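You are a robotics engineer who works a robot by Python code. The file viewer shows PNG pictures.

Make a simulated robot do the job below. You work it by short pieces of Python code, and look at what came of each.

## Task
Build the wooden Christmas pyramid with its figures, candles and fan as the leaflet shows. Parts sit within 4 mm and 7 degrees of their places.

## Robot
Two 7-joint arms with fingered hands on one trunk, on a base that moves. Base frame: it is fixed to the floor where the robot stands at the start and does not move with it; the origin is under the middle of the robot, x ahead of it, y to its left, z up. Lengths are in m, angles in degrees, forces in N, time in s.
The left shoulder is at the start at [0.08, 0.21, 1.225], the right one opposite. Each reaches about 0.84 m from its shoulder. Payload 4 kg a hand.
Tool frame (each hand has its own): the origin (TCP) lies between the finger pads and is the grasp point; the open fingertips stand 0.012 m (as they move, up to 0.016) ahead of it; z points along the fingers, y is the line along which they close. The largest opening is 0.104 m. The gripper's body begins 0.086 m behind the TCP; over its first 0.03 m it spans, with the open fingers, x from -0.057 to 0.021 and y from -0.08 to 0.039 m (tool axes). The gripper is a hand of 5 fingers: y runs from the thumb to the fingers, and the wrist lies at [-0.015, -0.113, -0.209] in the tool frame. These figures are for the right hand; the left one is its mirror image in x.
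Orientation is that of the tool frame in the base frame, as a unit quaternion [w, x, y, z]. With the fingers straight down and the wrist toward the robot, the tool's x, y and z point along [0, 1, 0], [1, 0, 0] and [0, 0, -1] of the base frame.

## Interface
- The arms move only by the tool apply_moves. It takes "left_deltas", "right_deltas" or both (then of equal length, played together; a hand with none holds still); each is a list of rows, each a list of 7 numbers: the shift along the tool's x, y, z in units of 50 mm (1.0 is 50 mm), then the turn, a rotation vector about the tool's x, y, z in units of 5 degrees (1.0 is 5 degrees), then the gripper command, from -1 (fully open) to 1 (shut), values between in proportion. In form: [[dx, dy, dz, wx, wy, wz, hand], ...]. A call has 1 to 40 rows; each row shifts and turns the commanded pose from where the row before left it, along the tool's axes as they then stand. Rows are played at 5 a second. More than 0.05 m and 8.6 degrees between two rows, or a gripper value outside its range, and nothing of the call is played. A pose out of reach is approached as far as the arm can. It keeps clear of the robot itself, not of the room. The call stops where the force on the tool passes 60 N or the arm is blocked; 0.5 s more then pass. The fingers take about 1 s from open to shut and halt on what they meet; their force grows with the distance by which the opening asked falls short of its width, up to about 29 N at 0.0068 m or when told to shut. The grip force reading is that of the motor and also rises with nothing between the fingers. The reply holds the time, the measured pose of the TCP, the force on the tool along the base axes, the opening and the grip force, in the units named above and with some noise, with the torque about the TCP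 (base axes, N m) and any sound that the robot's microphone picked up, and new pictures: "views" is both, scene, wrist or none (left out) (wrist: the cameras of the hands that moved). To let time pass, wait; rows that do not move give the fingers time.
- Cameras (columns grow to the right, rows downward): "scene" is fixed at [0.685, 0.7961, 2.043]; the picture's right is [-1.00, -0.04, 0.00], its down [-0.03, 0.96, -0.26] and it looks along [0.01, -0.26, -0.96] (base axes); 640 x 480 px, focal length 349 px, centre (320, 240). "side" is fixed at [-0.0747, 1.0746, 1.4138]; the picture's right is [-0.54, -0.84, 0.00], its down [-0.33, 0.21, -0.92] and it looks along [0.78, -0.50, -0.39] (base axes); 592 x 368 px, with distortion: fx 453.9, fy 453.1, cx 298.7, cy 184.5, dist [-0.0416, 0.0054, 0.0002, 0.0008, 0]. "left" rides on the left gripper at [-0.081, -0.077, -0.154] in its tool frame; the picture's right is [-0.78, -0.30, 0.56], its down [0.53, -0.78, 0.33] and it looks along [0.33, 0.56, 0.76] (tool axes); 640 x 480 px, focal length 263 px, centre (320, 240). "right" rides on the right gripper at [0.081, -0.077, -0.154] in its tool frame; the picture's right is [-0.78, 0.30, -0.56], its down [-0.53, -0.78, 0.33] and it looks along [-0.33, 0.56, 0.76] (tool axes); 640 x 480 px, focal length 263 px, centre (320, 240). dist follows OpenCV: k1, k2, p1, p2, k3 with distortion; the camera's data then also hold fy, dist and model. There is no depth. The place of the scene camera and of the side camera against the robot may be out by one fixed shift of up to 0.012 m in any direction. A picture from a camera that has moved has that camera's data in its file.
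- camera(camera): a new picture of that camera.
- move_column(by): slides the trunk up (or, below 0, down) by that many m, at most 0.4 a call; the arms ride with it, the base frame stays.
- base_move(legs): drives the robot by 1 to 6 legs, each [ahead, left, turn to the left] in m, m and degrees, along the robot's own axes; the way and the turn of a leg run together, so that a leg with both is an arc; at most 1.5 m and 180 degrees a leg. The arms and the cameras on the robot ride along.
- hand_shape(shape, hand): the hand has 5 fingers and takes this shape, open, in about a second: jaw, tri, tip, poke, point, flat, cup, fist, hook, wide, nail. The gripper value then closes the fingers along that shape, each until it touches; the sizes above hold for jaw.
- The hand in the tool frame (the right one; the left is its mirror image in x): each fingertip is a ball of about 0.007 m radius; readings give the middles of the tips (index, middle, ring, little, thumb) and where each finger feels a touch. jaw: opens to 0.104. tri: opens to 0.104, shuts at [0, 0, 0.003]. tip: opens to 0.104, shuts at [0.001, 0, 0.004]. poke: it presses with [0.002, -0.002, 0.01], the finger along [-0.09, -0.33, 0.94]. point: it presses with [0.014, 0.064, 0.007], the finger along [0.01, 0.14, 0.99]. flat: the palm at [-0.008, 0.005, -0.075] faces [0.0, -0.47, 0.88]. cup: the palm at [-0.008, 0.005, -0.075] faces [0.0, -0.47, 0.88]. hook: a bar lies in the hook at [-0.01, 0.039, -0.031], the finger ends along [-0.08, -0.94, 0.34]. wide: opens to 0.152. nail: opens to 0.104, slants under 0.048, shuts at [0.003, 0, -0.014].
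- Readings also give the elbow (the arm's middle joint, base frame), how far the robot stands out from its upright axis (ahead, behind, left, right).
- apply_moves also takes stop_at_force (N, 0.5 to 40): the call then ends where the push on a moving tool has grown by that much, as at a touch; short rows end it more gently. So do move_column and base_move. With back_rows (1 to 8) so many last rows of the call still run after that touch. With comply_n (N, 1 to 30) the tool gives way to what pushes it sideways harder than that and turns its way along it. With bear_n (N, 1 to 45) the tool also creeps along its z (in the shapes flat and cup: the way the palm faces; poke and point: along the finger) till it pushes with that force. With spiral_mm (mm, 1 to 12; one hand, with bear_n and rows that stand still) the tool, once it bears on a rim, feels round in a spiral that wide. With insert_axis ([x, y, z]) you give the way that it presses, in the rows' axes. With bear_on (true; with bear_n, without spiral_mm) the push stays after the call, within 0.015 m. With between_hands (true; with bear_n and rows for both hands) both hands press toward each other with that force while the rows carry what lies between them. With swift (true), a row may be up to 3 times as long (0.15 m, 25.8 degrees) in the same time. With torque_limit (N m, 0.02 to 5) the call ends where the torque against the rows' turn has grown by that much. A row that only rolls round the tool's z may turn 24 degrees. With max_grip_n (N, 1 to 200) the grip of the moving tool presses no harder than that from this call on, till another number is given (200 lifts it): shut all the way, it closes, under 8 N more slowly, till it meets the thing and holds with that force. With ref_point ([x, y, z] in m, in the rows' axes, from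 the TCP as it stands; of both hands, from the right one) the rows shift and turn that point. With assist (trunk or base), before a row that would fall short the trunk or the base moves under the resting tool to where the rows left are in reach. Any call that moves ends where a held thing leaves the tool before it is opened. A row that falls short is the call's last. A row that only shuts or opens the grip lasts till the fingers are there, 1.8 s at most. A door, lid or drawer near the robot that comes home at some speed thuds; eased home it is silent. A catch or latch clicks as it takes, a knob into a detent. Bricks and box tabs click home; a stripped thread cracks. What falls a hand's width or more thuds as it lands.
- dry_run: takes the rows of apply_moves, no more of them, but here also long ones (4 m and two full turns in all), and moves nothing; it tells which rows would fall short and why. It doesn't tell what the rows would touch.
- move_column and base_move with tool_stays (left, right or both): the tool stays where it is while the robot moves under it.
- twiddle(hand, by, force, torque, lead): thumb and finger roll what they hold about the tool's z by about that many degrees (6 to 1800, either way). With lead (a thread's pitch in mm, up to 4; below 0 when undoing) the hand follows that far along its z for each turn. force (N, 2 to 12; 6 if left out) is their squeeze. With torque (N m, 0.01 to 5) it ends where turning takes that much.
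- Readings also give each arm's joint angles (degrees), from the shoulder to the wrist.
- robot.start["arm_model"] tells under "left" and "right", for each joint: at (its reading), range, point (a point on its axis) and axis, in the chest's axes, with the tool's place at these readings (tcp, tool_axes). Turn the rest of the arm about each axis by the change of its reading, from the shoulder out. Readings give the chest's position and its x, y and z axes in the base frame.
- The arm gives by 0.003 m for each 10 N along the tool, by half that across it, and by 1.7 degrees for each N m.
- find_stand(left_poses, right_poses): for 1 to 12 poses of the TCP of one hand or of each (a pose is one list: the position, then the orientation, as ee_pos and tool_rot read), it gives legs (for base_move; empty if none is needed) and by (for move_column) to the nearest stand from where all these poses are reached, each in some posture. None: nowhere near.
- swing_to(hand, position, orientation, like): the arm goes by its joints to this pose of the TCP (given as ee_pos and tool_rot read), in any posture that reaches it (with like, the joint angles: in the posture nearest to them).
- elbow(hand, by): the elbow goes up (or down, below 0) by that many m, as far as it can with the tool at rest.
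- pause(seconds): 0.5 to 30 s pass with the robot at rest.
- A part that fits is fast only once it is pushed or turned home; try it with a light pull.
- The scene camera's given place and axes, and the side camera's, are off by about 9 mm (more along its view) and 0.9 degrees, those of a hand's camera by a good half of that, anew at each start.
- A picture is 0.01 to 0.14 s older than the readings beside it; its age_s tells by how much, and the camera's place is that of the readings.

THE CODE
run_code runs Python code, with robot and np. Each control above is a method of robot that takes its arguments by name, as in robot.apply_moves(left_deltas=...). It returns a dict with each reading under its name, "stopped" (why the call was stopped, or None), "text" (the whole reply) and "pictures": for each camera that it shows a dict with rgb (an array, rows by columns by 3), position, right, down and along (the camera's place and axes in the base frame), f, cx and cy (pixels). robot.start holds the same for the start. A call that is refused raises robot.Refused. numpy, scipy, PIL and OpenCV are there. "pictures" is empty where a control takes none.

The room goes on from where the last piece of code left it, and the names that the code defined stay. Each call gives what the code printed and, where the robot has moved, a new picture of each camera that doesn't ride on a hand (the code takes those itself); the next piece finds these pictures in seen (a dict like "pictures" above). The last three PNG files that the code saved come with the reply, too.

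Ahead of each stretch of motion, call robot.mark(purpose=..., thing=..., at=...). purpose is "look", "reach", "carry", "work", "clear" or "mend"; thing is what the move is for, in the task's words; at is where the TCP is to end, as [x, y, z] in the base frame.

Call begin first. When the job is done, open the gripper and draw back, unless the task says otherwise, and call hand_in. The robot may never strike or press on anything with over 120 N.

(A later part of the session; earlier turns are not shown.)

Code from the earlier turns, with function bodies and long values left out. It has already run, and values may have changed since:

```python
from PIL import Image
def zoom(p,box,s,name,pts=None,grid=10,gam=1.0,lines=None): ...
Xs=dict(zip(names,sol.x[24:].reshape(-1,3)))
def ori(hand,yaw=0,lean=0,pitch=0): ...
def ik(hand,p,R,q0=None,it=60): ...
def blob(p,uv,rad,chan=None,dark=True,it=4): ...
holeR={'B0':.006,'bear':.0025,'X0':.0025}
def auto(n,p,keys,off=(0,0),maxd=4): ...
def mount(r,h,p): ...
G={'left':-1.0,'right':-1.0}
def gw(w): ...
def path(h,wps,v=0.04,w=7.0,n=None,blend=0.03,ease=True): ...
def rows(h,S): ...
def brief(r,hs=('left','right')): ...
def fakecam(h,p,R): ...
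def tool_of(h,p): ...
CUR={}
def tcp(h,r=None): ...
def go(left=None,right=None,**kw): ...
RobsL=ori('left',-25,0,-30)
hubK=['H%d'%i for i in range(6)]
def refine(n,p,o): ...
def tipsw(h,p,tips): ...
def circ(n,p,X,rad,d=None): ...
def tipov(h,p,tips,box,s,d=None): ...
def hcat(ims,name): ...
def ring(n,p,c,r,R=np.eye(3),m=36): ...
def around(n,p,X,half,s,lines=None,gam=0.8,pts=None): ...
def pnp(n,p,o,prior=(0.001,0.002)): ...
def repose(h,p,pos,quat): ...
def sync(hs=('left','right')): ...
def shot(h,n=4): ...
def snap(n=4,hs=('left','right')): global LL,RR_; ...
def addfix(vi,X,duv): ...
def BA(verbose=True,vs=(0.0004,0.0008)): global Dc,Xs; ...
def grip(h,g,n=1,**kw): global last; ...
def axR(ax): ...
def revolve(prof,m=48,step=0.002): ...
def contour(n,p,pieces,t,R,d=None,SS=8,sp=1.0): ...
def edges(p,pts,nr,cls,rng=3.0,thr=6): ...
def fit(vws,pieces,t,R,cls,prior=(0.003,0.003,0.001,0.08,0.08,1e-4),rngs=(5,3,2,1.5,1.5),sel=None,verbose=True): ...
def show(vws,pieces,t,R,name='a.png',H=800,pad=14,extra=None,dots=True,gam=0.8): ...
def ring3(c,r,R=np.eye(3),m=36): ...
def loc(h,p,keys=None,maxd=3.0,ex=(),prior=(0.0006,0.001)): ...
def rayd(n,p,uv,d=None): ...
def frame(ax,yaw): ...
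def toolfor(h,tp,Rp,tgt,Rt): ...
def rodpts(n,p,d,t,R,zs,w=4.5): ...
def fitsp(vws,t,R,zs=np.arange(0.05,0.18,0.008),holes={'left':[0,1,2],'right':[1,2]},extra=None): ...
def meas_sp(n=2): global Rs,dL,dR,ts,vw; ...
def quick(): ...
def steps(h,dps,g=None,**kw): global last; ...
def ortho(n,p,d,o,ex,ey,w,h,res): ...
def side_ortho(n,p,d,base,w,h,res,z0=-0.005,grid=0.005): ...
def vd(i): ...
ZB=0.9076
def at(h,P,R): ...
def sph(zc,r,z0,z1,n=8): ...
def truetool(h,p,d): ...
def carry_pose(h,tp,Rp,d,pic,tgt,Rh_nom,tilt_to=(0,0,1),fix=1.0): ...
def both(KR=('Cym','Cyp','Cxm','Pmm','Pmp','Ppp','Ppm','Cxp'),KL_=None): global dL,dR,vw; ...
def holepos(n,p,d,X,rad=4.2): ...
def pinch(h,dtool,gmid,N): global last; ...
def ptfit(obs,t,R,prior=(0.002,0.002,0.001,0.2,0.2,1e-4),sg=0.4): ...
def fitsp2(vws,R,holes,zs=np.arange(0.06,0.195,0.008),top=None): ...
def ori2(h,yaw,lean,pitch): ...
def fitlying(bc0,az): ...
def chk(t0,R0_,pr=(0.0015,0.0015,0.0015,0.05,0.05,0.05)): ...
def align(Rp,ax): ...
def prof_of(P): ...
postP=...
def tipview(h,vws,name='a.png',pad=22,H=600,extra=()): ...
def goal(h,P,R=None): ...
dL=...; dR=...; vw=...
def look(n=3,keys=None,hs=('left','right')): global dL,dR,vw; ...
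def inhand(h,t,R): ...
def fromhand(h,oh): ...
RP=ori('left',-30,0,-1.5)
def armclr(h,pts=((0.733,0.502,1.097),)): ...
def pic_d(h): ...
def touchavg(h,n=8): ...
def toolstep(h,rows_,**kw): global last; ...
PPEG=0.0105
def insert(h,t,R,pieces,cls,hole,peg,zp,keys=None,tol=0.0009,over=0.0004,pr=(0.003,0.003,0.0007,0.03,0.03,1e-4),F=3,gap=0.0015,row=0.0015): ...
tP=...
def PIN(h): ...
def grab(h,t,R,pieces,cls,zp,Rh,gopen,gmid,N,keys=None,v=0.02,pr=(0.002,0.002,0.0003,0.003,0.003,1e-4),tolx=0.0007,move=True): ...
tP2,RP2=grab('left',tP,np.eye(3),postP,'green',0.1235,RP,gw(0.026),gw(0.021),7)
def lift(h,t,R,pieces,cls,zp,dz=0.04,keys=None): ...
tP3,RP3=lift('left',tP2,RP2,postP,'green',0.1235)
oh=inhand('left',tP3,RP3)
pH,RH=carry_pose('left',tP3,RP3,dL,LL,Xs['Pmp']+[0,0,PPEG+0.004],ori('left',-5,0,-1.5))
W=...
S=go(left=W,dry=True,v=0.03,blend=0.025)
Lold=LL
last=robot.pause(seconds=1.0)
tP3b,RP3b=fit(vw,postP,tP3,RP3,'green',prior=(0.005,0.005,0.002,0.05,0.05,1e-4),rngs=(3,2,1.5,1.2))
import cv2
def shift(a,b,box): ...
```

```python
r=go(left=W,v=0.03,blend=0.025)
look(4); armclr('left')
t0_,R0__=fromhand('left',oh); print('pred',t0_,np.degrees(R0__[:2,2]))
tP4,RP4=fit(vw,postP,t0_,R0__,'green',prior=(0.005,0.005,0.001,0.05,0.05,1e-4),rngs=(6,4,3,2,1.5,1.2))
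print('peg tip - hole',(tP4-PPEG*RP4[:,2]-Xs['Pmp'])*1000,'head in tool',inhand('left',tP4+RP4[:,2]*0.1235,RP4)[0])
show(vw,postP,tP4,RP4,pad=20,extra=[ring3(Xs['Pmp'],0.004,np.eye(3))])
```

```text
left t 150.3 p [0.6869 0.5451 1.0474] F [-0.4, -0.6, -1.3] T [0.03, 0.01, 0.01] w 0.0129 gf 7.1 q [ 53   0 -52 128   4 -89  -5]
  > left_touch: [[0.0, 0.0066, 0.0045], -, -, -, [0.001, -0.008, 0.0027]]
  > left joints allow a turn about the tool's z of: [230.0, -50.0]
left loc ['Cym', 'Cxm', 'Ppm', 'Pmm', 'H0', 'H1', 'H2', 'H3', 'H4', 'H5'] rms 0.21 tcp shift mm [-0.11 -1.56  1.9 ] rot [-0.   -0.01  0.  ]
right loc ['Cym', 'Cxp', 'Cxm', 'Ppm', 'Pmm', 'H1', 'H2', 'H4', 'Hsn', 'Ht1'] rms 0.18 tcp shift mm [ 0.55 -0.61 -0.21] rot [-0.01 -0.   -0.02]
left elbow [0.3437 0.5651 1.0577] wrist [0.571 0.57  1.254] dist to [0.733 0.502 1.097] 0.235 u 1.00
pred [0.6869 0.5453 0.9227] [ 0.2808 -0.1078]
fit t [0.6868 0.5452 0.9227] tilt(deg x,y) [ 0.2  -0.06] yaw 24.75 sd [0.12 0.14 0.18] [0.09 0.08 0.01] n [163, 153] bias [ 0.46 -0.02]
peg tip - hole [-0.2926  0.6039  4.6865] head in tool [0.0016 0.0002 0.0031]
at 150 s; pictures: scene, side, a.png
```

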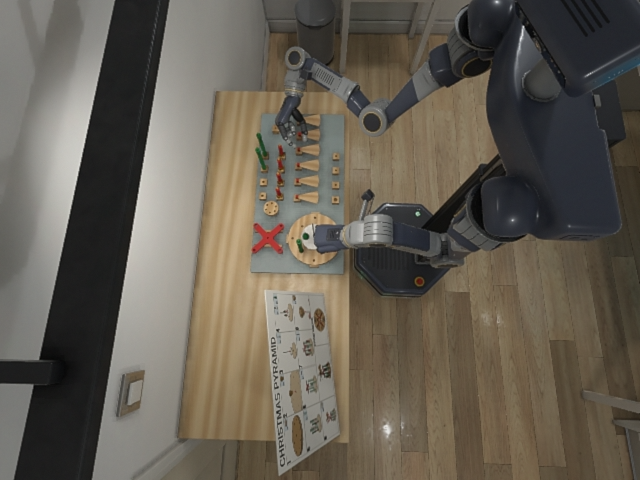

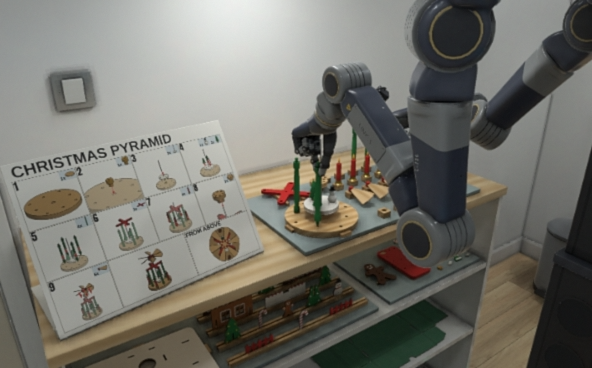

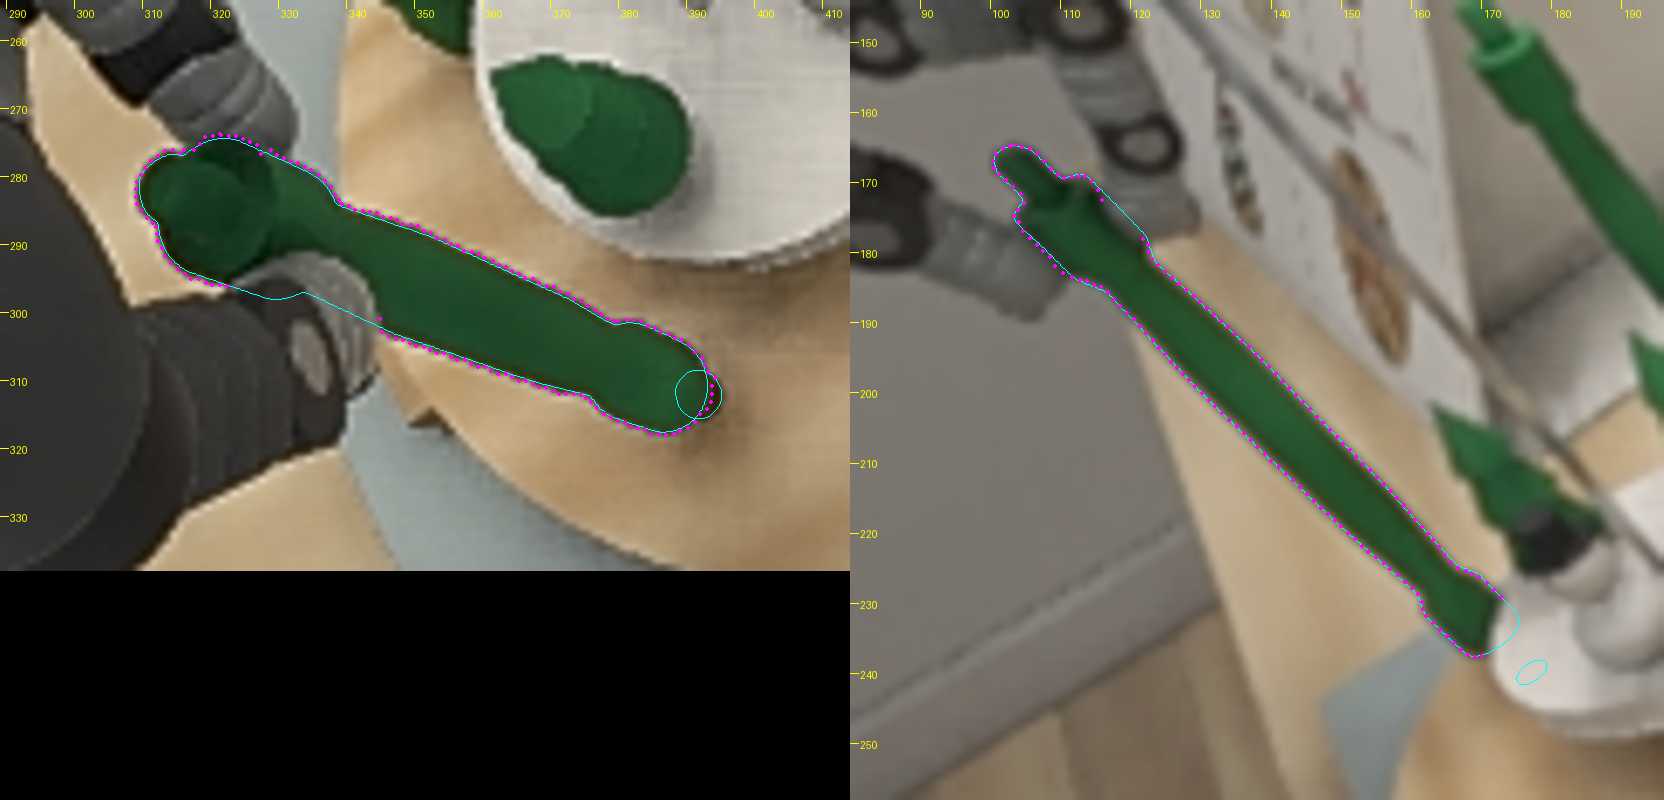

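```python
tP5,RP5=insert('left',tP4,RP4,postP,'green',Xs['Pmp'],PPEG,0.1235,over=0.0013)
```

```text
left t 151.1 p [0.6881 0.5434 1.0446] F [-0.6, -1.0, -0.4] T [0.03, -0.05, -0.03] w 0.0129 gf 7.2 q [ 53  -1 -51 127   3 -89  -6]
  > left_touch: [[0.0004, 0.0067, 0.0041], -, -, -, [0.0009, -0.008, 0.0028]]
  > left joints allow a turn about the tool's z of: [230.0, -50.0]
left loc ['Cym', 'Cxm', 'Ppm', 'Pmm', 'H0', 'H1', 'H2', 'H3', 'H4', 'H5'] rms 0.23 tcp shift mm [-1.06  0.08  1.76] rot [-0.02 -0.01  0.05]
right loc ['Cym', 'Cxp', 'Cxm', 'Ppm', 'Pmm', 'H1', 'H2', 'H4', 'Hsn', 'Ht1'] rms 0.18 tcp shift mm [ 0.68 -0.56 -0.3 ] rot [-0.02  0.   -0.01]
fit t [0.6868 0.5448 0.92  ] tilt(deg x,y) [0.22 0.03] yaw 24.63 sd [0.13 0.15 0.17] [0.09 0.08 0.01] n [162, 151] bias [ 0.45 -0.04]
peg tip - hole [-0.2995  0.1871  2.0385]
left t 153.4 p [0.6885 0.5434 1.0326] F [-1.5, 0.1, 3.7] T [0.04, 0.03, -0.01] w 0.013 gf 6.3 q [ 53  -4 -50 126   2 -85  -8]
  > left_touch: [[-0.0002, 0.0071, 0.0044], -, -, -, [0.0007, -0.0084, 0.0028]]
  > left joints allow a turn about the tool's z of: [230.0, -60.0]
stopped: None
left loc ['Cxm', 'Ppm', 'Pmm', 'H0', 'H1', 'H2', 'H3', 'H4', 'H5'] rms 0.20 tcp shift mm [-1.09 -0.33  0.76] rot [-0.03 -0.02  0.08]
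right loc ['Cym', 'Cxp', 'Cxm', 'Ppm', 'Pmm', 'H1', 'H2', 'H4', 'Hsn', 'Ht1'] rms 0.16 tcp shift mm [ 0.72 -0.47 -0.24] rot [-0.02 -0.01 -0.01]
fit t [0.6873 0.5446 0.9075] tilt(deg x,y) [ 0.16 -0.04] yaw 24.66 sd [0.14 0.15 0.19] [0.09 0.09 0.01] n [163, 129] bias [ 0.43 -0.04]
shoulder - hole [ 0.1972 -0.0736  0.0219]
at 153 s; pictures: scene, side, a.png
```

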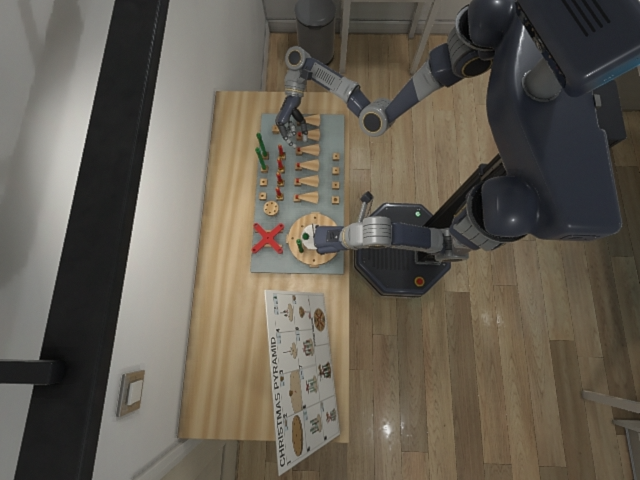

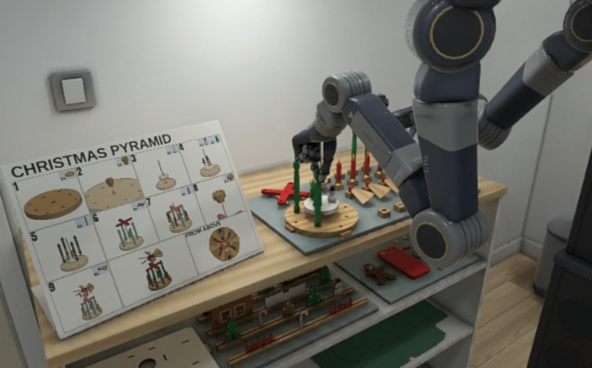

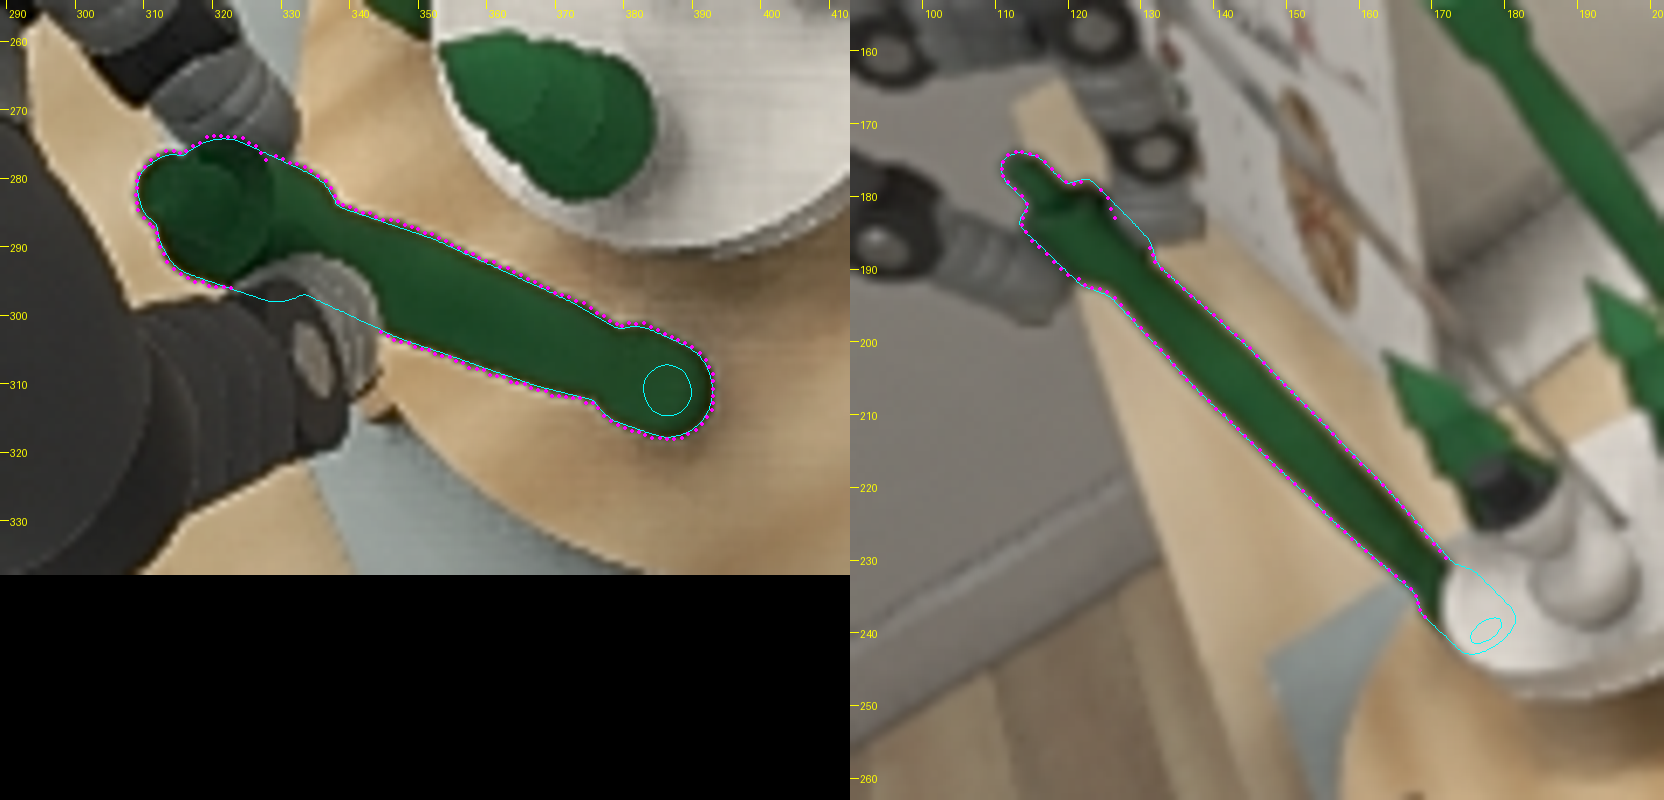

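```python
g=gw(0.026)
pL,RLc=CUR['left']
RPr=ori('right',30,0,-1.5); P2_=np.r_[Xs['post2'][:2]+[0.0006,0.0002],ZB+0.1235]; pP=at('right',P2_,RPr)
pobs2=np.array([0.655,0.66,1.05])
robot.mark(purpose='clear',thing='second post',at=list(map(float,pobs2)))
r=grip('left',g)
r=go(left=[(pL+[-0.001,0.001,0.038],RLc,g)],v=0.025,ease=False)
WL=[((0.675,0.59,1.075),ori('left',-12,0,-10),g),(pobs2,RobsL,g)]
WR=[((0.80,0.215,1.068),ori('right',34,35),g),((0.87,0.24,1.088),ori('right',31,10),g),(pP+[-0.003,0,0.046],RPr,g),(pP+[0,0,0.03],RPr,g)]
robot.mark(purpose='reach',thing='third post',at=list(map(float,pP)))
S=go(left=WL,right=WR,dry=True,v=0.035,blend=0.02)
r=go(left=WL,right=WR,v=0.035,blend=0.02)
Xs['Hp4']=np.array([0.9181,0.3562,ZB]); Xs['Hp3']=np.array([0.9193,0.3044,ZB]); Xs['Ht2']=np.array([0.6659,0.3065,ZB]); holeR.update(Hp4=0.004,Hp3=0.004,Ht2=0.003)
KA=['Cym','Cyp','Cxp','Cxm','Ppm','Pmm']+hubK+['Hsn','Ht1','Ht2','Hp4','Hp3','X0']
look(4); armclr('right')
tP,RPp=fit(vw,postP,np.r_[Xs['post2'][:2],ZB],np.eye(3),'green',prior=(0.002,0.002,0.0005,0.01,0.01,1e-4),rngs=(3,2,1.5,1.2))
show(vw,postP,tP,RPp,pad=20)
hcat([Image.fromarray(LL['rgb']),Image.fromarray(RR_['rgb'])],'b.png')
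```

```text
left t 154.9 p [0.6888 0.5435 1.0318] F [0.1, 1.0, 0.4] T [0.02, -0.03, 0.01] w 0.0261 gf 0.1 q [ 53  -4 -50 126   2 -85  -9]
  > left_mean force: [-0.08, 0.17, 0.55]
  > right_mean force: [0.01, 0.0, 0.08]
  > left joints allow a turn about the tool's z of: [230.0, -60.0]
  tips [[-0.0005, 0.0201, 0.0034], [-0.0006, -0.0202, 0.0026]]
left t 156.0 p [0.6863 0.5451 1.0694] F [-0.9, -0.1, 0.1] T [-0.01, 0.0, 0.01] w 0.0262 gf 0.1 q [ 51   5 -52 130   6 -94  -1]
  > left joints allow a turn about the tool's z of: [230.0, -50.0]
9 rows; every row is in reach
left fingertips at the last pose, as now bent (base frame): [[0.673, 0.65, 1.057], [0.635, 0.679, 1.089], [0.636, 0.697, 1.095], [0.636, 0.709, 1.099], [0.642, 0.666, 1.038]]
right fingertips at the last pose, as now bent (base frame): [[0.938, 0.262, 1.06], [0.919, 0.243, 1.111], [0.925, 0.226, 1.119], [0.93, 0.216, 1.125], [0.902, 0.242, 1.059]]
left t 159.0 p [0.6558 0.6609 1.0495] F [-0.1, 0.6, -0.8] T [-0.02, -0.02, 0.01] w 0.0262 gf 0.0 q [ 82  -8 -20 115  65 -95 -73]
right t 159.0 p [0.9195 0.2515 1.0624] F [0.0, 0.5, 0.6] T [-0.02, 0.01, 0.0] w 0.0283 gf 0.1 q [-18  46  25  70   3 -81 -34]
  > left joints allow a turn about the tool's z of: [230.0, -120.0]
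  > right joints allow a turn about the tool's z of: [120.0, -70.0]
left loc ['Cym', 'Cyp', 'Cxm', 'Pmm', 'H0', 'Hp4'] rms 0.23 tcp shift mm [-1.62 -1.39  1.38] rot [ 0.   -0.01  0.01]
right loc ['H0', 'H1', 'H2', 'H3', 'H4', 'H5', 'Hp4', 'Hp3', 'X0'] rms 0.19 tcp shift mm [ 0.18 -0.54  0.27] rot [-0.01 -0.01  0.01]
right elbow [0.553  0.2151 1.1362] wrist [0.825 0.18  1.268] dist to [0.733 0.502 1.097] 0.323 u 0.36
fit t [0.9195 0.2522 0.9087] tilt(deg x,y) [-0.02  0.05] yaw 0.00 sd [0.26 0.14 0.31] [0.08 0.14 0.01] n [104, 157] bias [0.09 0.21]
at 159 s; pictures: scene, side, a.png, b.png
```

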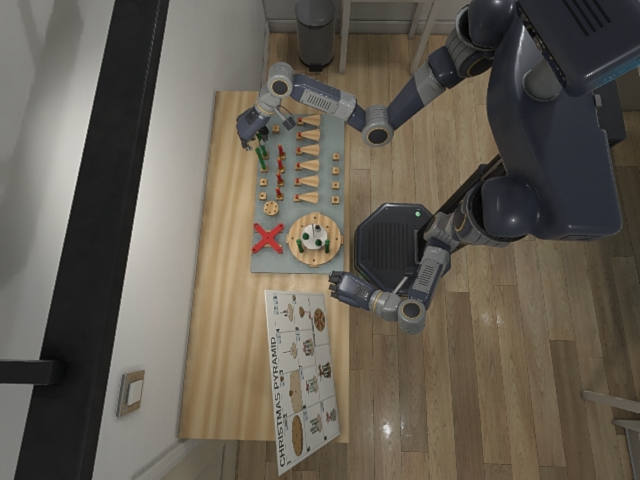

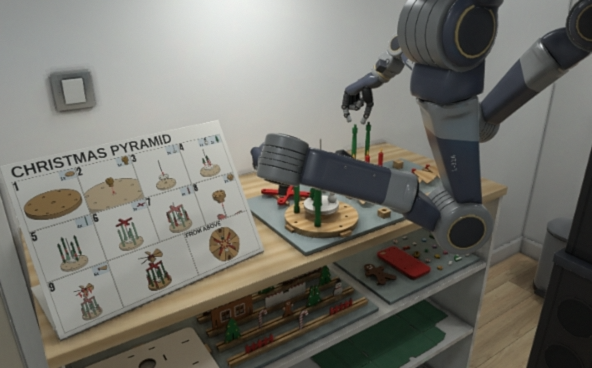

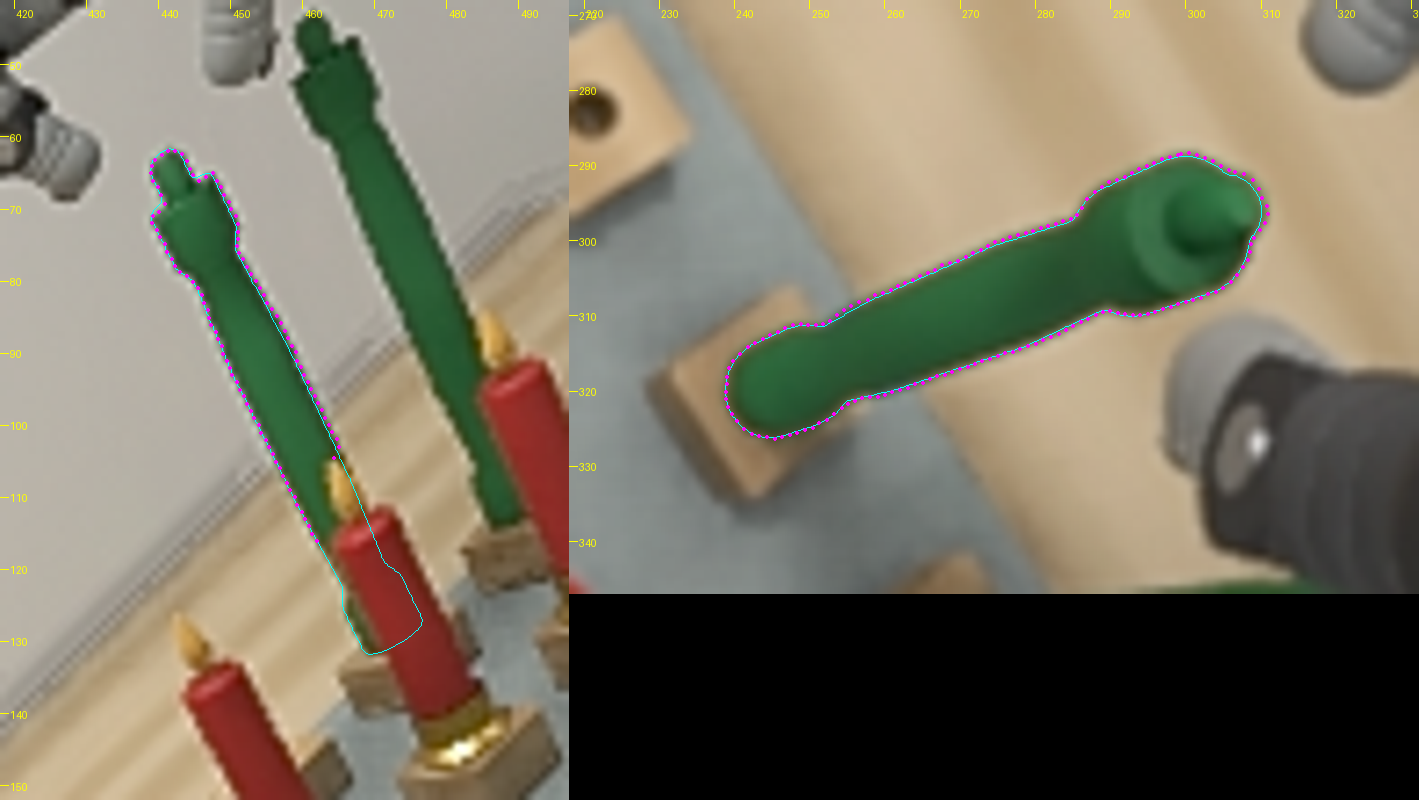

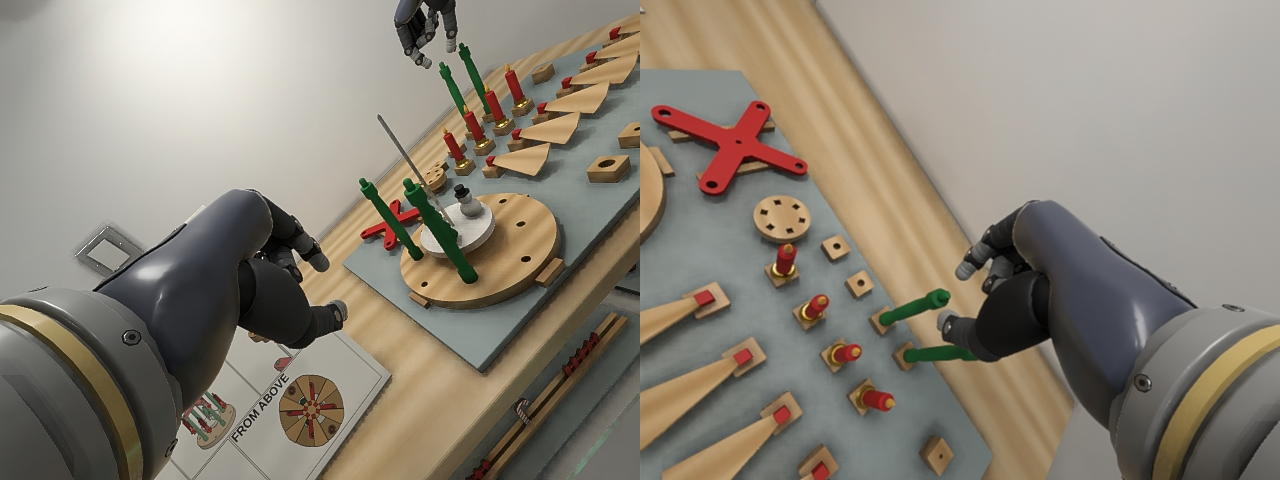

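```python
def grab(h,t,R,pieces,cls,zp,Rh,gopen,gmid,N,keys=None,v=0.02,pr=(0.002,0.002,0.0001,0.003,0.003,1e-4),tolx=0.0007,move=True,own=True):
    VW=lambda:[v_ for v_ in vw if (v_[0]==h or not own)]
    if move:
        pg,Rg=goal(h,t+R[:,2]*zp,Rh); print('down',pg-CUR[h][0]); assert np.linalg.norm(pg-CUR[h][0])<0.07
        go(**{h:[(pg,Rg,gopen)]},v=v)
    for it in range(4):
        look(3,keys)
        t2,R2=fit(VW(),pieces,t,R,cls,prior=pr,rngs=(3,2,1.5,1.2))
        pt,Rt=truetool(h,*pic_d(h)); e=Rt.T@(t2+R2[:,2]*zp-pt)-PIN(h); print('err in tool mm',e*1000)
        assert np.abs(e).max()<0.004
        if abs(e[0])<tolx and abs(e[1])<0.0013 and abs(e[2])<0.002: break
        toolstep(h,[(e*0.85,gmid)])
    grip(h,1.0,2,max_grip_n=N); look(3,keys)
    t3,R3=fit(VW(),pieces,t2,R2,cls,prior=(0.002,0.002,0.0002,0.03,0.03,1e-4),rngs=(3,2,1.5,1.2))
    grab.o=inhand(h,t3+R3[:,2]*zp,R3)[0]; print('pinch point in tool',grab.o*1000); return t3,R3
tP,RPp=fit([vw[1]],postP,np.r_[Xs['post2'][:2],ZB],np.eye(3),'green',prior=(0.002,0.002,0.0001,0.003,0.003,1e-4),rngs=(3,2,1.5,1.2))
tP2,RP2=grab('right',tP,np.eye(3),postP,'green',0.1235,RPr,gw(0.024),gw(0.021),7)
assert abs(grab.o[0]-0.0003)<0.0016
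robot.mark(purpose='carry',thing='third post',at=[0.7738,0.4613,1.033])
tP3,RP3=lift('right',tP2,RP2,postP,'green',0.1235)
show(vw,postP,tP3,RP3,pad=20)
```

```text
fit t [0.9202 0.252  0.9076] tilt(deg x,y) [0.1  0.03] yaw -0.00 sd [0.2  0.12 0.1 ] [0.07 0.1  0.01] n [157] bias [0.25]
down [ 0.0006  0.0008 -0.0286]
right t 159.9 p [0.9212 0.2518 1.0348] F [-0.1, 0.3, -0.1] T [0.03, -0.01, -0.04] w 0.0224 gf 0.0 q [-18  44  25  68   4 -76 -35]
  > right joints allow a turn about the tool's z of: [120.0, -70.0]
left loc ['Cym', 'Cyp', 'Cxm', 'Pmm', 'H0', 'H1'] rms 0.21 tcp shift mm [-0.19 -0.46  1.45] rot [ 0.   -0.    0.01]
right loc ['H0', 'H1', 'H2', 'H3', 'H4', 'H5', 'Hp4', 'Hp3', 'X0'] rms 0.20 tcp shift mm [-0.26 -0.13 -0.59] rot [-0.01 -0.01  0.01]
fit t [0.9202 0.252  0.9076] tilt(deg x,y) [0.08 0.05] yaw -0.00 sd [0.19 0.11 0.1 ] [0.06 0.1  0.01] n [184] bias [0.28]
err in tool mm [ 0.3867 -0.3073  0.0988]
right t 161.4 p [0.9213 0.2523 1.0343] F [-0.6, 0.1, 0.4] T [0.02, 0.0, 0.01] w 0.0123 gf 7.1 q [-18  44  25  68   4 -76 -35]
  > left_mean force: [-0.01, 0.09, 0.08]
  > right_mean force: [0.18, -0.01, 0.05]
  > right_touch: [[0.0023, 0.0073, 0.0043], -, -, -, [0.0014, -0.0076, 0.0035]]
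  > right joints allow a turn about the tool's z of: [120.0, -70.0]
  tips [[0.0012, 0.0123, 0.0042], [0.0, -0.0134, 0.0033]]
left loc ['Cym', 'Cyp', 'Cxm', 'Pmm', 'H0', 'H1'] rms 0.18 tcp shift mm [-0.33 -0.3   1.72] rot [ 0. -0.  0.]
right loc ['H0', 'H1', 'H2', 'H3', 'H4', 'H5', 'Hp4', 'Hp3', 'X0'] rms 0.21 tcp shift mm [-0.29 -0.14 -0.59] rot [-0.02 -0.01  0.02]
fit t [0.9197 0.2518 0.9076] tilt(deg x,y) [0.04 0.48] yaw -0.00 sd [0.23 0.12 0.2 ] [0.07 0.13 0.01] n [163] bias [0.28]
pinch point in tool [ 1.2146 -0.8047  2.5857]
right t 162.8 p [0.9205 0.2527 1.0738] F [0.6, 0.2, 0.3] T [-0.02, -0.02, -0.01] w 0.0123 gf 7.4 q [-19  48  25  71   2 -82 -34]
  > right_touch: [[0.0015, 0.0066, 0.0044], -, -, -, [0.0018, -0.0076, 0.0037]]
  > right joints allow a turn about the tool's z of: [130.0, -70.0]
left loc ['Cym', 'Cyp', 'Cxm', 'Pmm', 'H0', 'H1'] rms 0.19 tcp shift mm [-0.17 -0.38  1.61] rot [ 0.   -0.    0.01]
right loc ['H0', 'H1', 'H2', 'H3', 'H4', 'H5', 'Hp4', 'Hp3', 'X0'] rms 0.19 tcp shift mm [ 0.34 -0.1   0.4 ] rot [ 0.   -0.01 -0.  ]
fit t [0.9171 0.2531 0.9497] tilt(deg x,y) [0.53 0.44] yaw -0.00 sd [0.23 0.12 0.33] [0.07 0.14 0.01] n [150, 167] bias [0.15 0.18]
pinch point in tool [ 2.542  -1.5822  0.9609]
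at 163 s; pictures: scene, side, a.png
```

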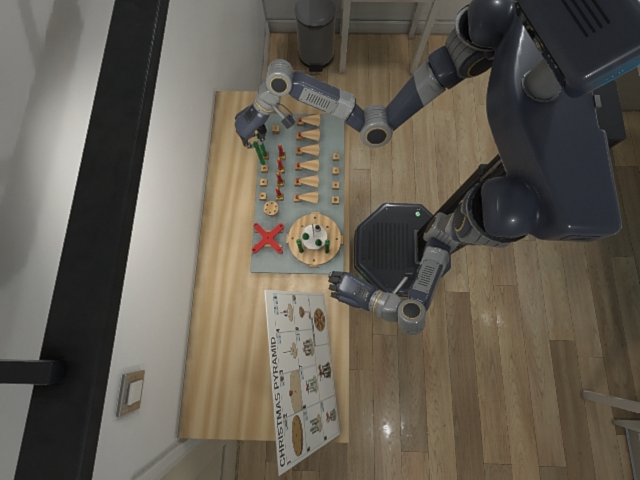

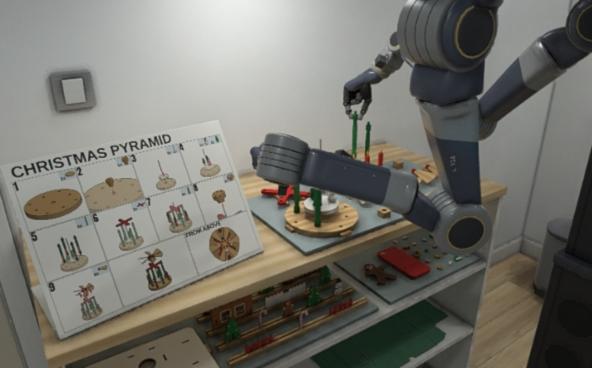

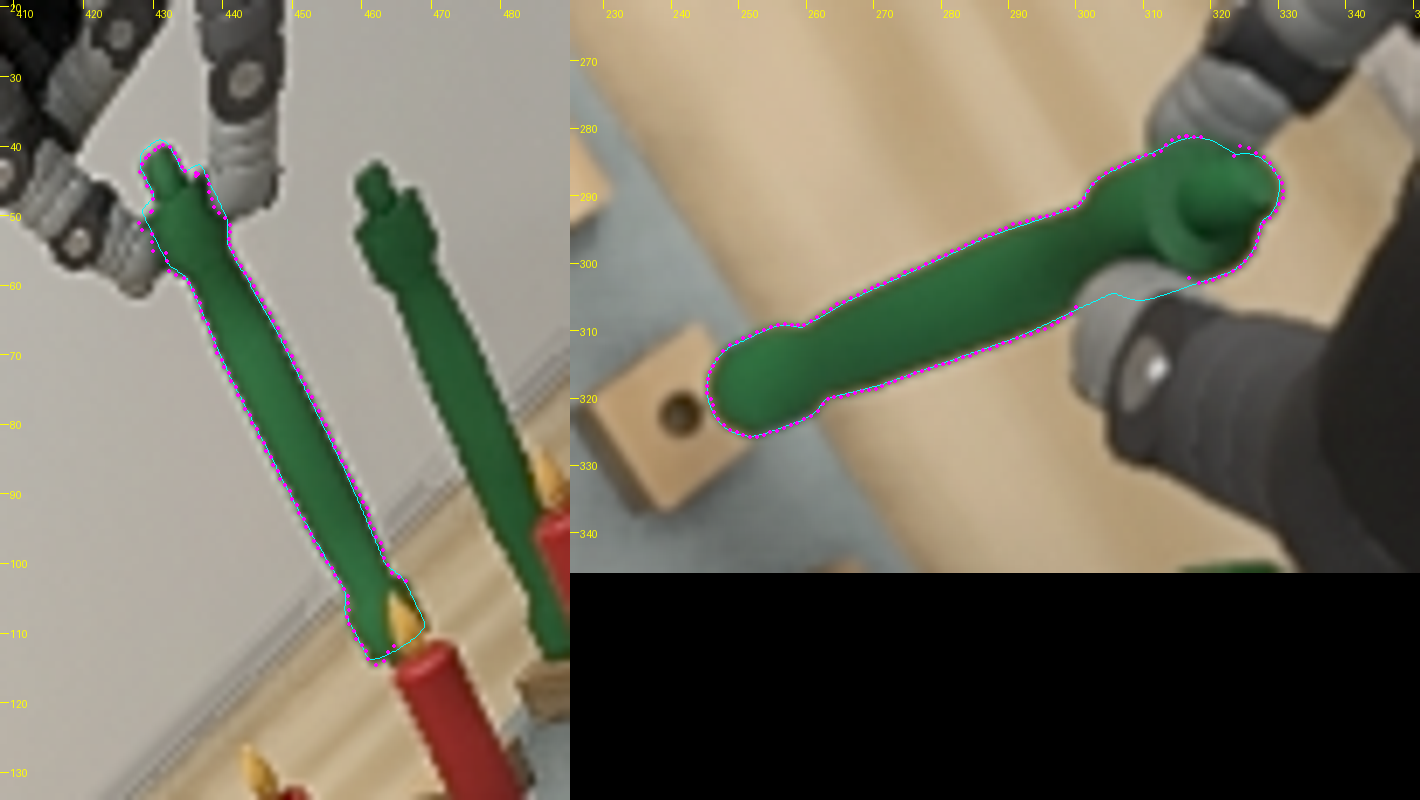

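```python
Rold=RR_
last=robot.pause(seconds=0.7); print(last['right_touch'],last['right_gripper_width'],np.array(last['right_fingertips'])[[0,4]])
look(3)
print(shift(Rold,RR_,(296,274,336,310)))
tP3,RP3=fit([vw[1]],postP,tP2+[0,0,0.04],RP2,'green',prior=(0.005,0.005,0.0003,0.05,0.05,1e-4),rngs=(5,3,2,1.5,1.2))
print('pinch point in tool',inhand('right',tP3+RP3[:,2]*0.1235,RP3)[0]*1000)
```

```text
[[0.0028, 0.0069, 0.0045], None, None, None, [0.0018, -0.0086, 0.0029]] 0.0123 [[ 0.0012  0.0123  0.0042]
 [ 0.0012 -0.0141  0.0029]]
left loc ['Cym', 'Cyp', 'Cxm', 'Pmm', 'H0', 'H1'] rms 0.19 tcp shift mm [-0.21 -0.44  1.66] rot [ 0. -0. -0.]
right loc ['H0', 'H1', 'H2', 'H3', 'H4', 'H5', 'Hp4', 'Hp3', 'X0'] rms 0.18 tcp shift mm [ 0.51 -0.19  0.32] rot [-0.   -0.01  0.01]
(array([-0.0235, -0.0142], dtype=float32), 0.9983281156325547)
fit t [0.9181 0.2529 0.9476] tilt(deg x,y) [0.81 0.36] yaw 0.00 sd [0.25 0.12 0.3 ] [0.07 0.14 0.01] n [166] bias [0.27]
pinch point in tool [ 1.4976 -0.5735  2.906 ]
at 164 s; pictures: scene, side
```

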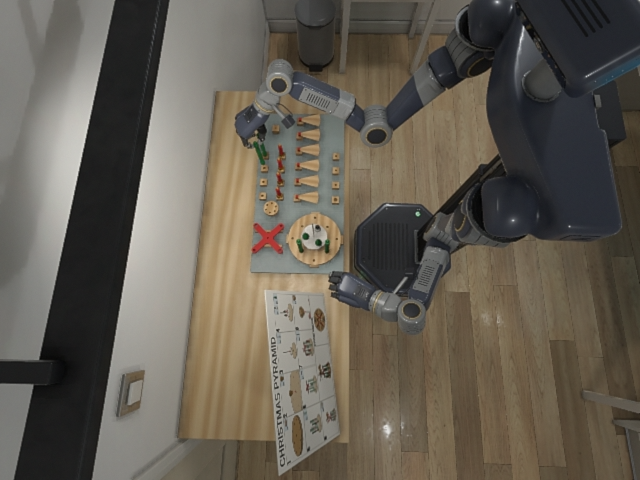

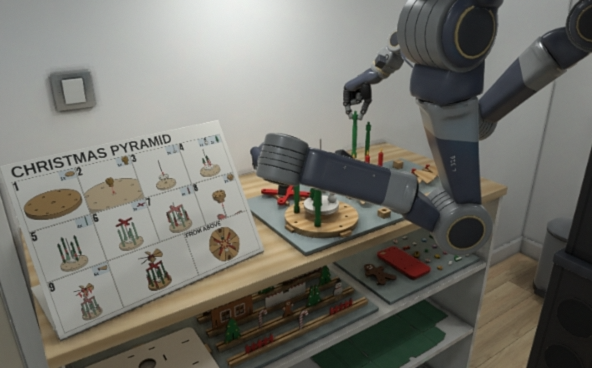

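```python
def PIN(h): return np.array([-0.0005 if h=='right' else 0.0003,0.0,0.003])
oh=inhand('right',tP3,RP3)
pH,RH=carry_pose('right',tP3,RP3,dR,RR_,Xs['Ppm']+[0,0,PPEG+0.004],ori('right',38,0,-1.5)); print(pH)
W=[((0.92,0.385,1.08),RPr,1.0),((0.875,0.432,1.08),RH,1.0),((0.81,0.448,1.07),RH,1.0),(pH+[0.008,-0.004,0.008],RH,1.0),(pH,RH,1.0)]
S=go(right=W,dry=True,v=0.03,blend=0.025)
r=go(right=W,v=0.03,blend=0.025)
look(4); armclr('right')
t0_,R0__=fromhand('right',oh); print('pred',t0_,np.degrees(R0__[:2,2]))
tP4,RP4=fit(vw,postP,t0_,R0__,'green',prior=(0.005,0.005,0.001,0.05,0.05,1e-4),rngs=(6,4,3,2,1.5,1.2))
print('peg tip - hole',(tP4-PPEG*RP4[:,2]-Xs['Ppm'])*1000,'head in tool',inhand('right',tP4+RP4[:,2]*0.1235,RP4)[0])
show(vw,postP,tP4,RP4,pad=20,extra=[ring3(Xs['Ppm'],0.004,np.eye(3))])
```

```text
[0.7746 0.4606 1.0481]
12 rows; every row is in reach
right fingertips at the last pose, as now bent (base frame): [[0.783, 0.469, 1.045], [0.774, 0.451, 1.106], [0.783, 0.436, 1.113], [0.79, 0.426, 1.119], [0.762, 0.452, 1.045]]
right t 165.4 p [0.9082 0.397  1.0806] F [-0.4, -0.3, -0.6] T [0.0, 0.04, 0.0] w 0.0 gf 2.2 q [-32  51  21  65  -4 -76 -19]
STOPPED: stopped in row 8 (right hand): the held thing left the tool; the commanded pose is now the measured one
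  > right joints allow a turn about the tool's z of: [100.0, -70.0]
  > heard: thud
  > stopped in row 8 (right hand): the held thing left the tool; the commanded pose is now the measured one
left loc ['Cym', 'Cyp', 'Cxm', 'Pmm'] rms 0.19 tcp shift mm [-1.52  0.14  2.24] rot [ 0.   -0.   -0.04]
right loc ['Cxp', 'H4'] rms 0.07 tcp shift mm [-0.43 -2.4   5.51] rot [-0.  0.  0.]
right elbow [0.5459 0.2688 1.1547] wrist [0.815 0.321 1.286] dist to [0.733 0.502 1.097] 0.245 u 0.60
pred [0.9059 0.395  0.9597] [0.3175 0.2745]
fit t [0.9059 0.395  0.9597] tilt(deg x,y) [0.32 0.27] yaw 2.35 sd [5. 5. 1.] [2.86 2.86 0.01] n [0, 0] bias [0. 0.]
peg tip - hole [132.0282 -66.3017  41.742 ] head in tool [ 0.0015 -0.0006  0.0029]
at 165 s; pictures: scene, side, a.png
```

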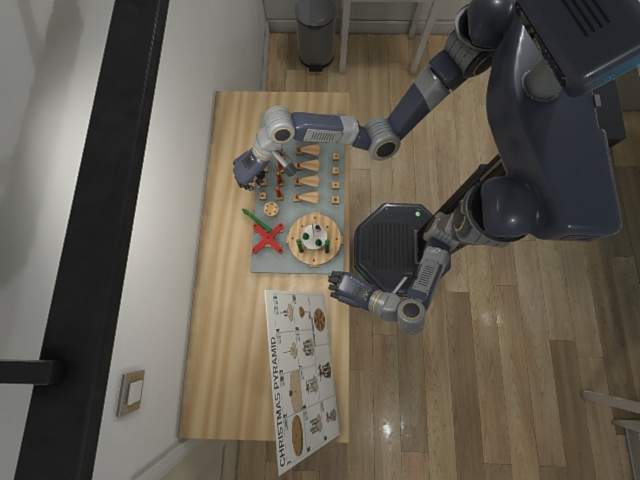

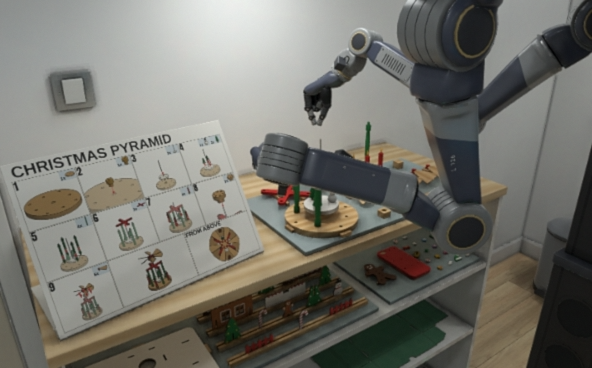

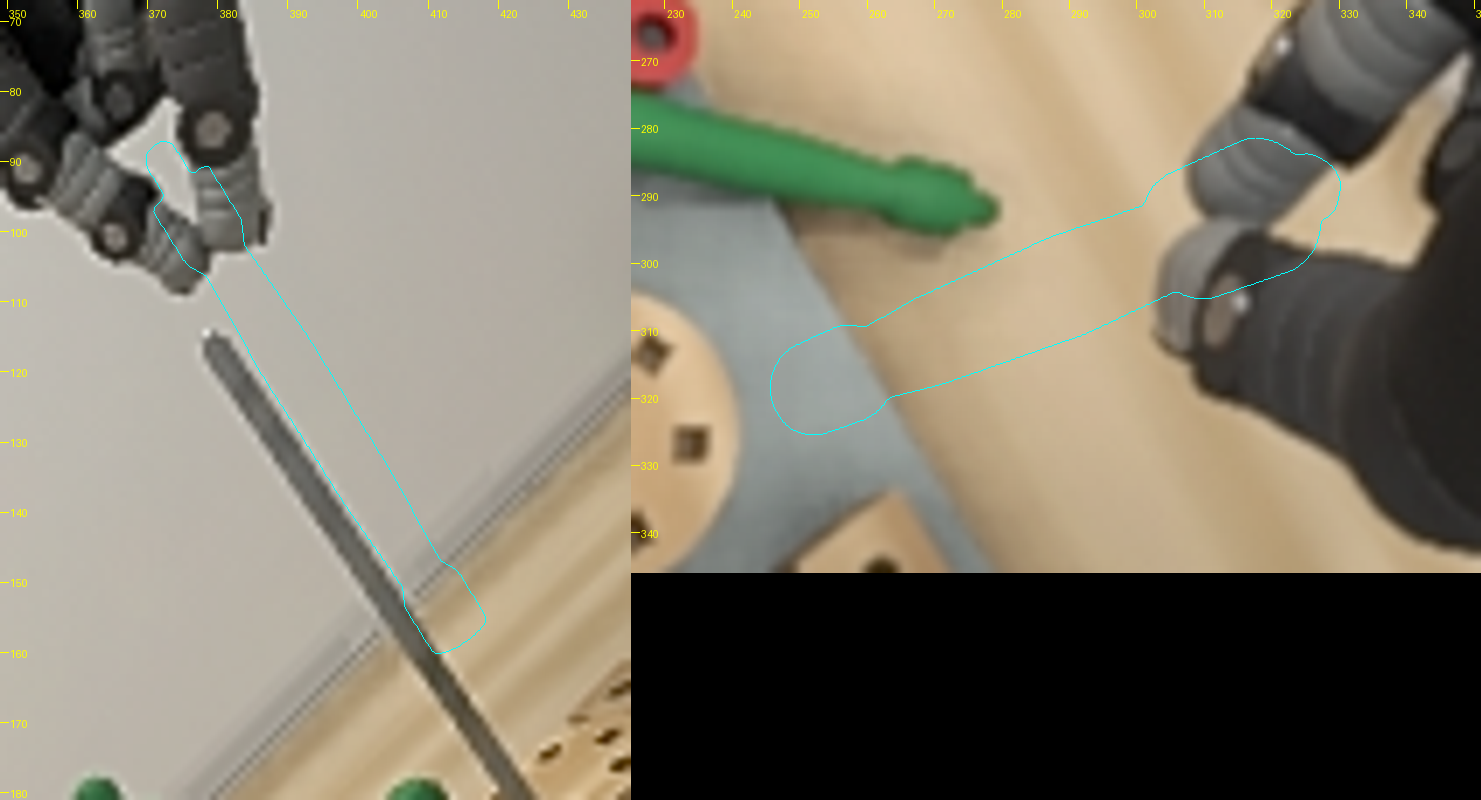

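```python
last=robot.pause(seconds=1.0); G['right']=1.0
look(6)
hcat([Image.fromarray(LL['rgb']),Image.fromarray(RR_['rgb'])],'b.png')
zoom(RR_,(90,200,300,380),6,'a.png',grid=20,gam=0.8)
sc=shot('scene',6) if True else None
zoom(sc,(225,180,305,270),10,'c.png',grid=10,gam=0.8)
```

```text
left loc ['Cym', 'Cyp', 'Cxm', 'Pmm'] rms 0.17 tcp shift mm [-0.05 -0.68  1.44] rot [ 0.   -0.   -0.03]
right loc ['Cxp', 'H4', 'H5'] rms 0.27 tcp shift mm [-0.2  -2.27  4.49] rot [ 0.    0.   -0.01]
Traceback (most recent call last):
  File "code119", line 5, in <module>
    sc=shot('scene',6) if True else None
       ~~~~^^^^^^^^^^^
  File "code22", line 5, in shot
    p,_=avg(h,n); return repose(h,p,last[h+'_ee_pos'],last[h+'_tool_rot'])
                                    ~~~~^^^^^^^^^^^^^
KeyError: 'scene_ee_pos'
at 168 s; pictures: scene, side, b.png, a.png
```

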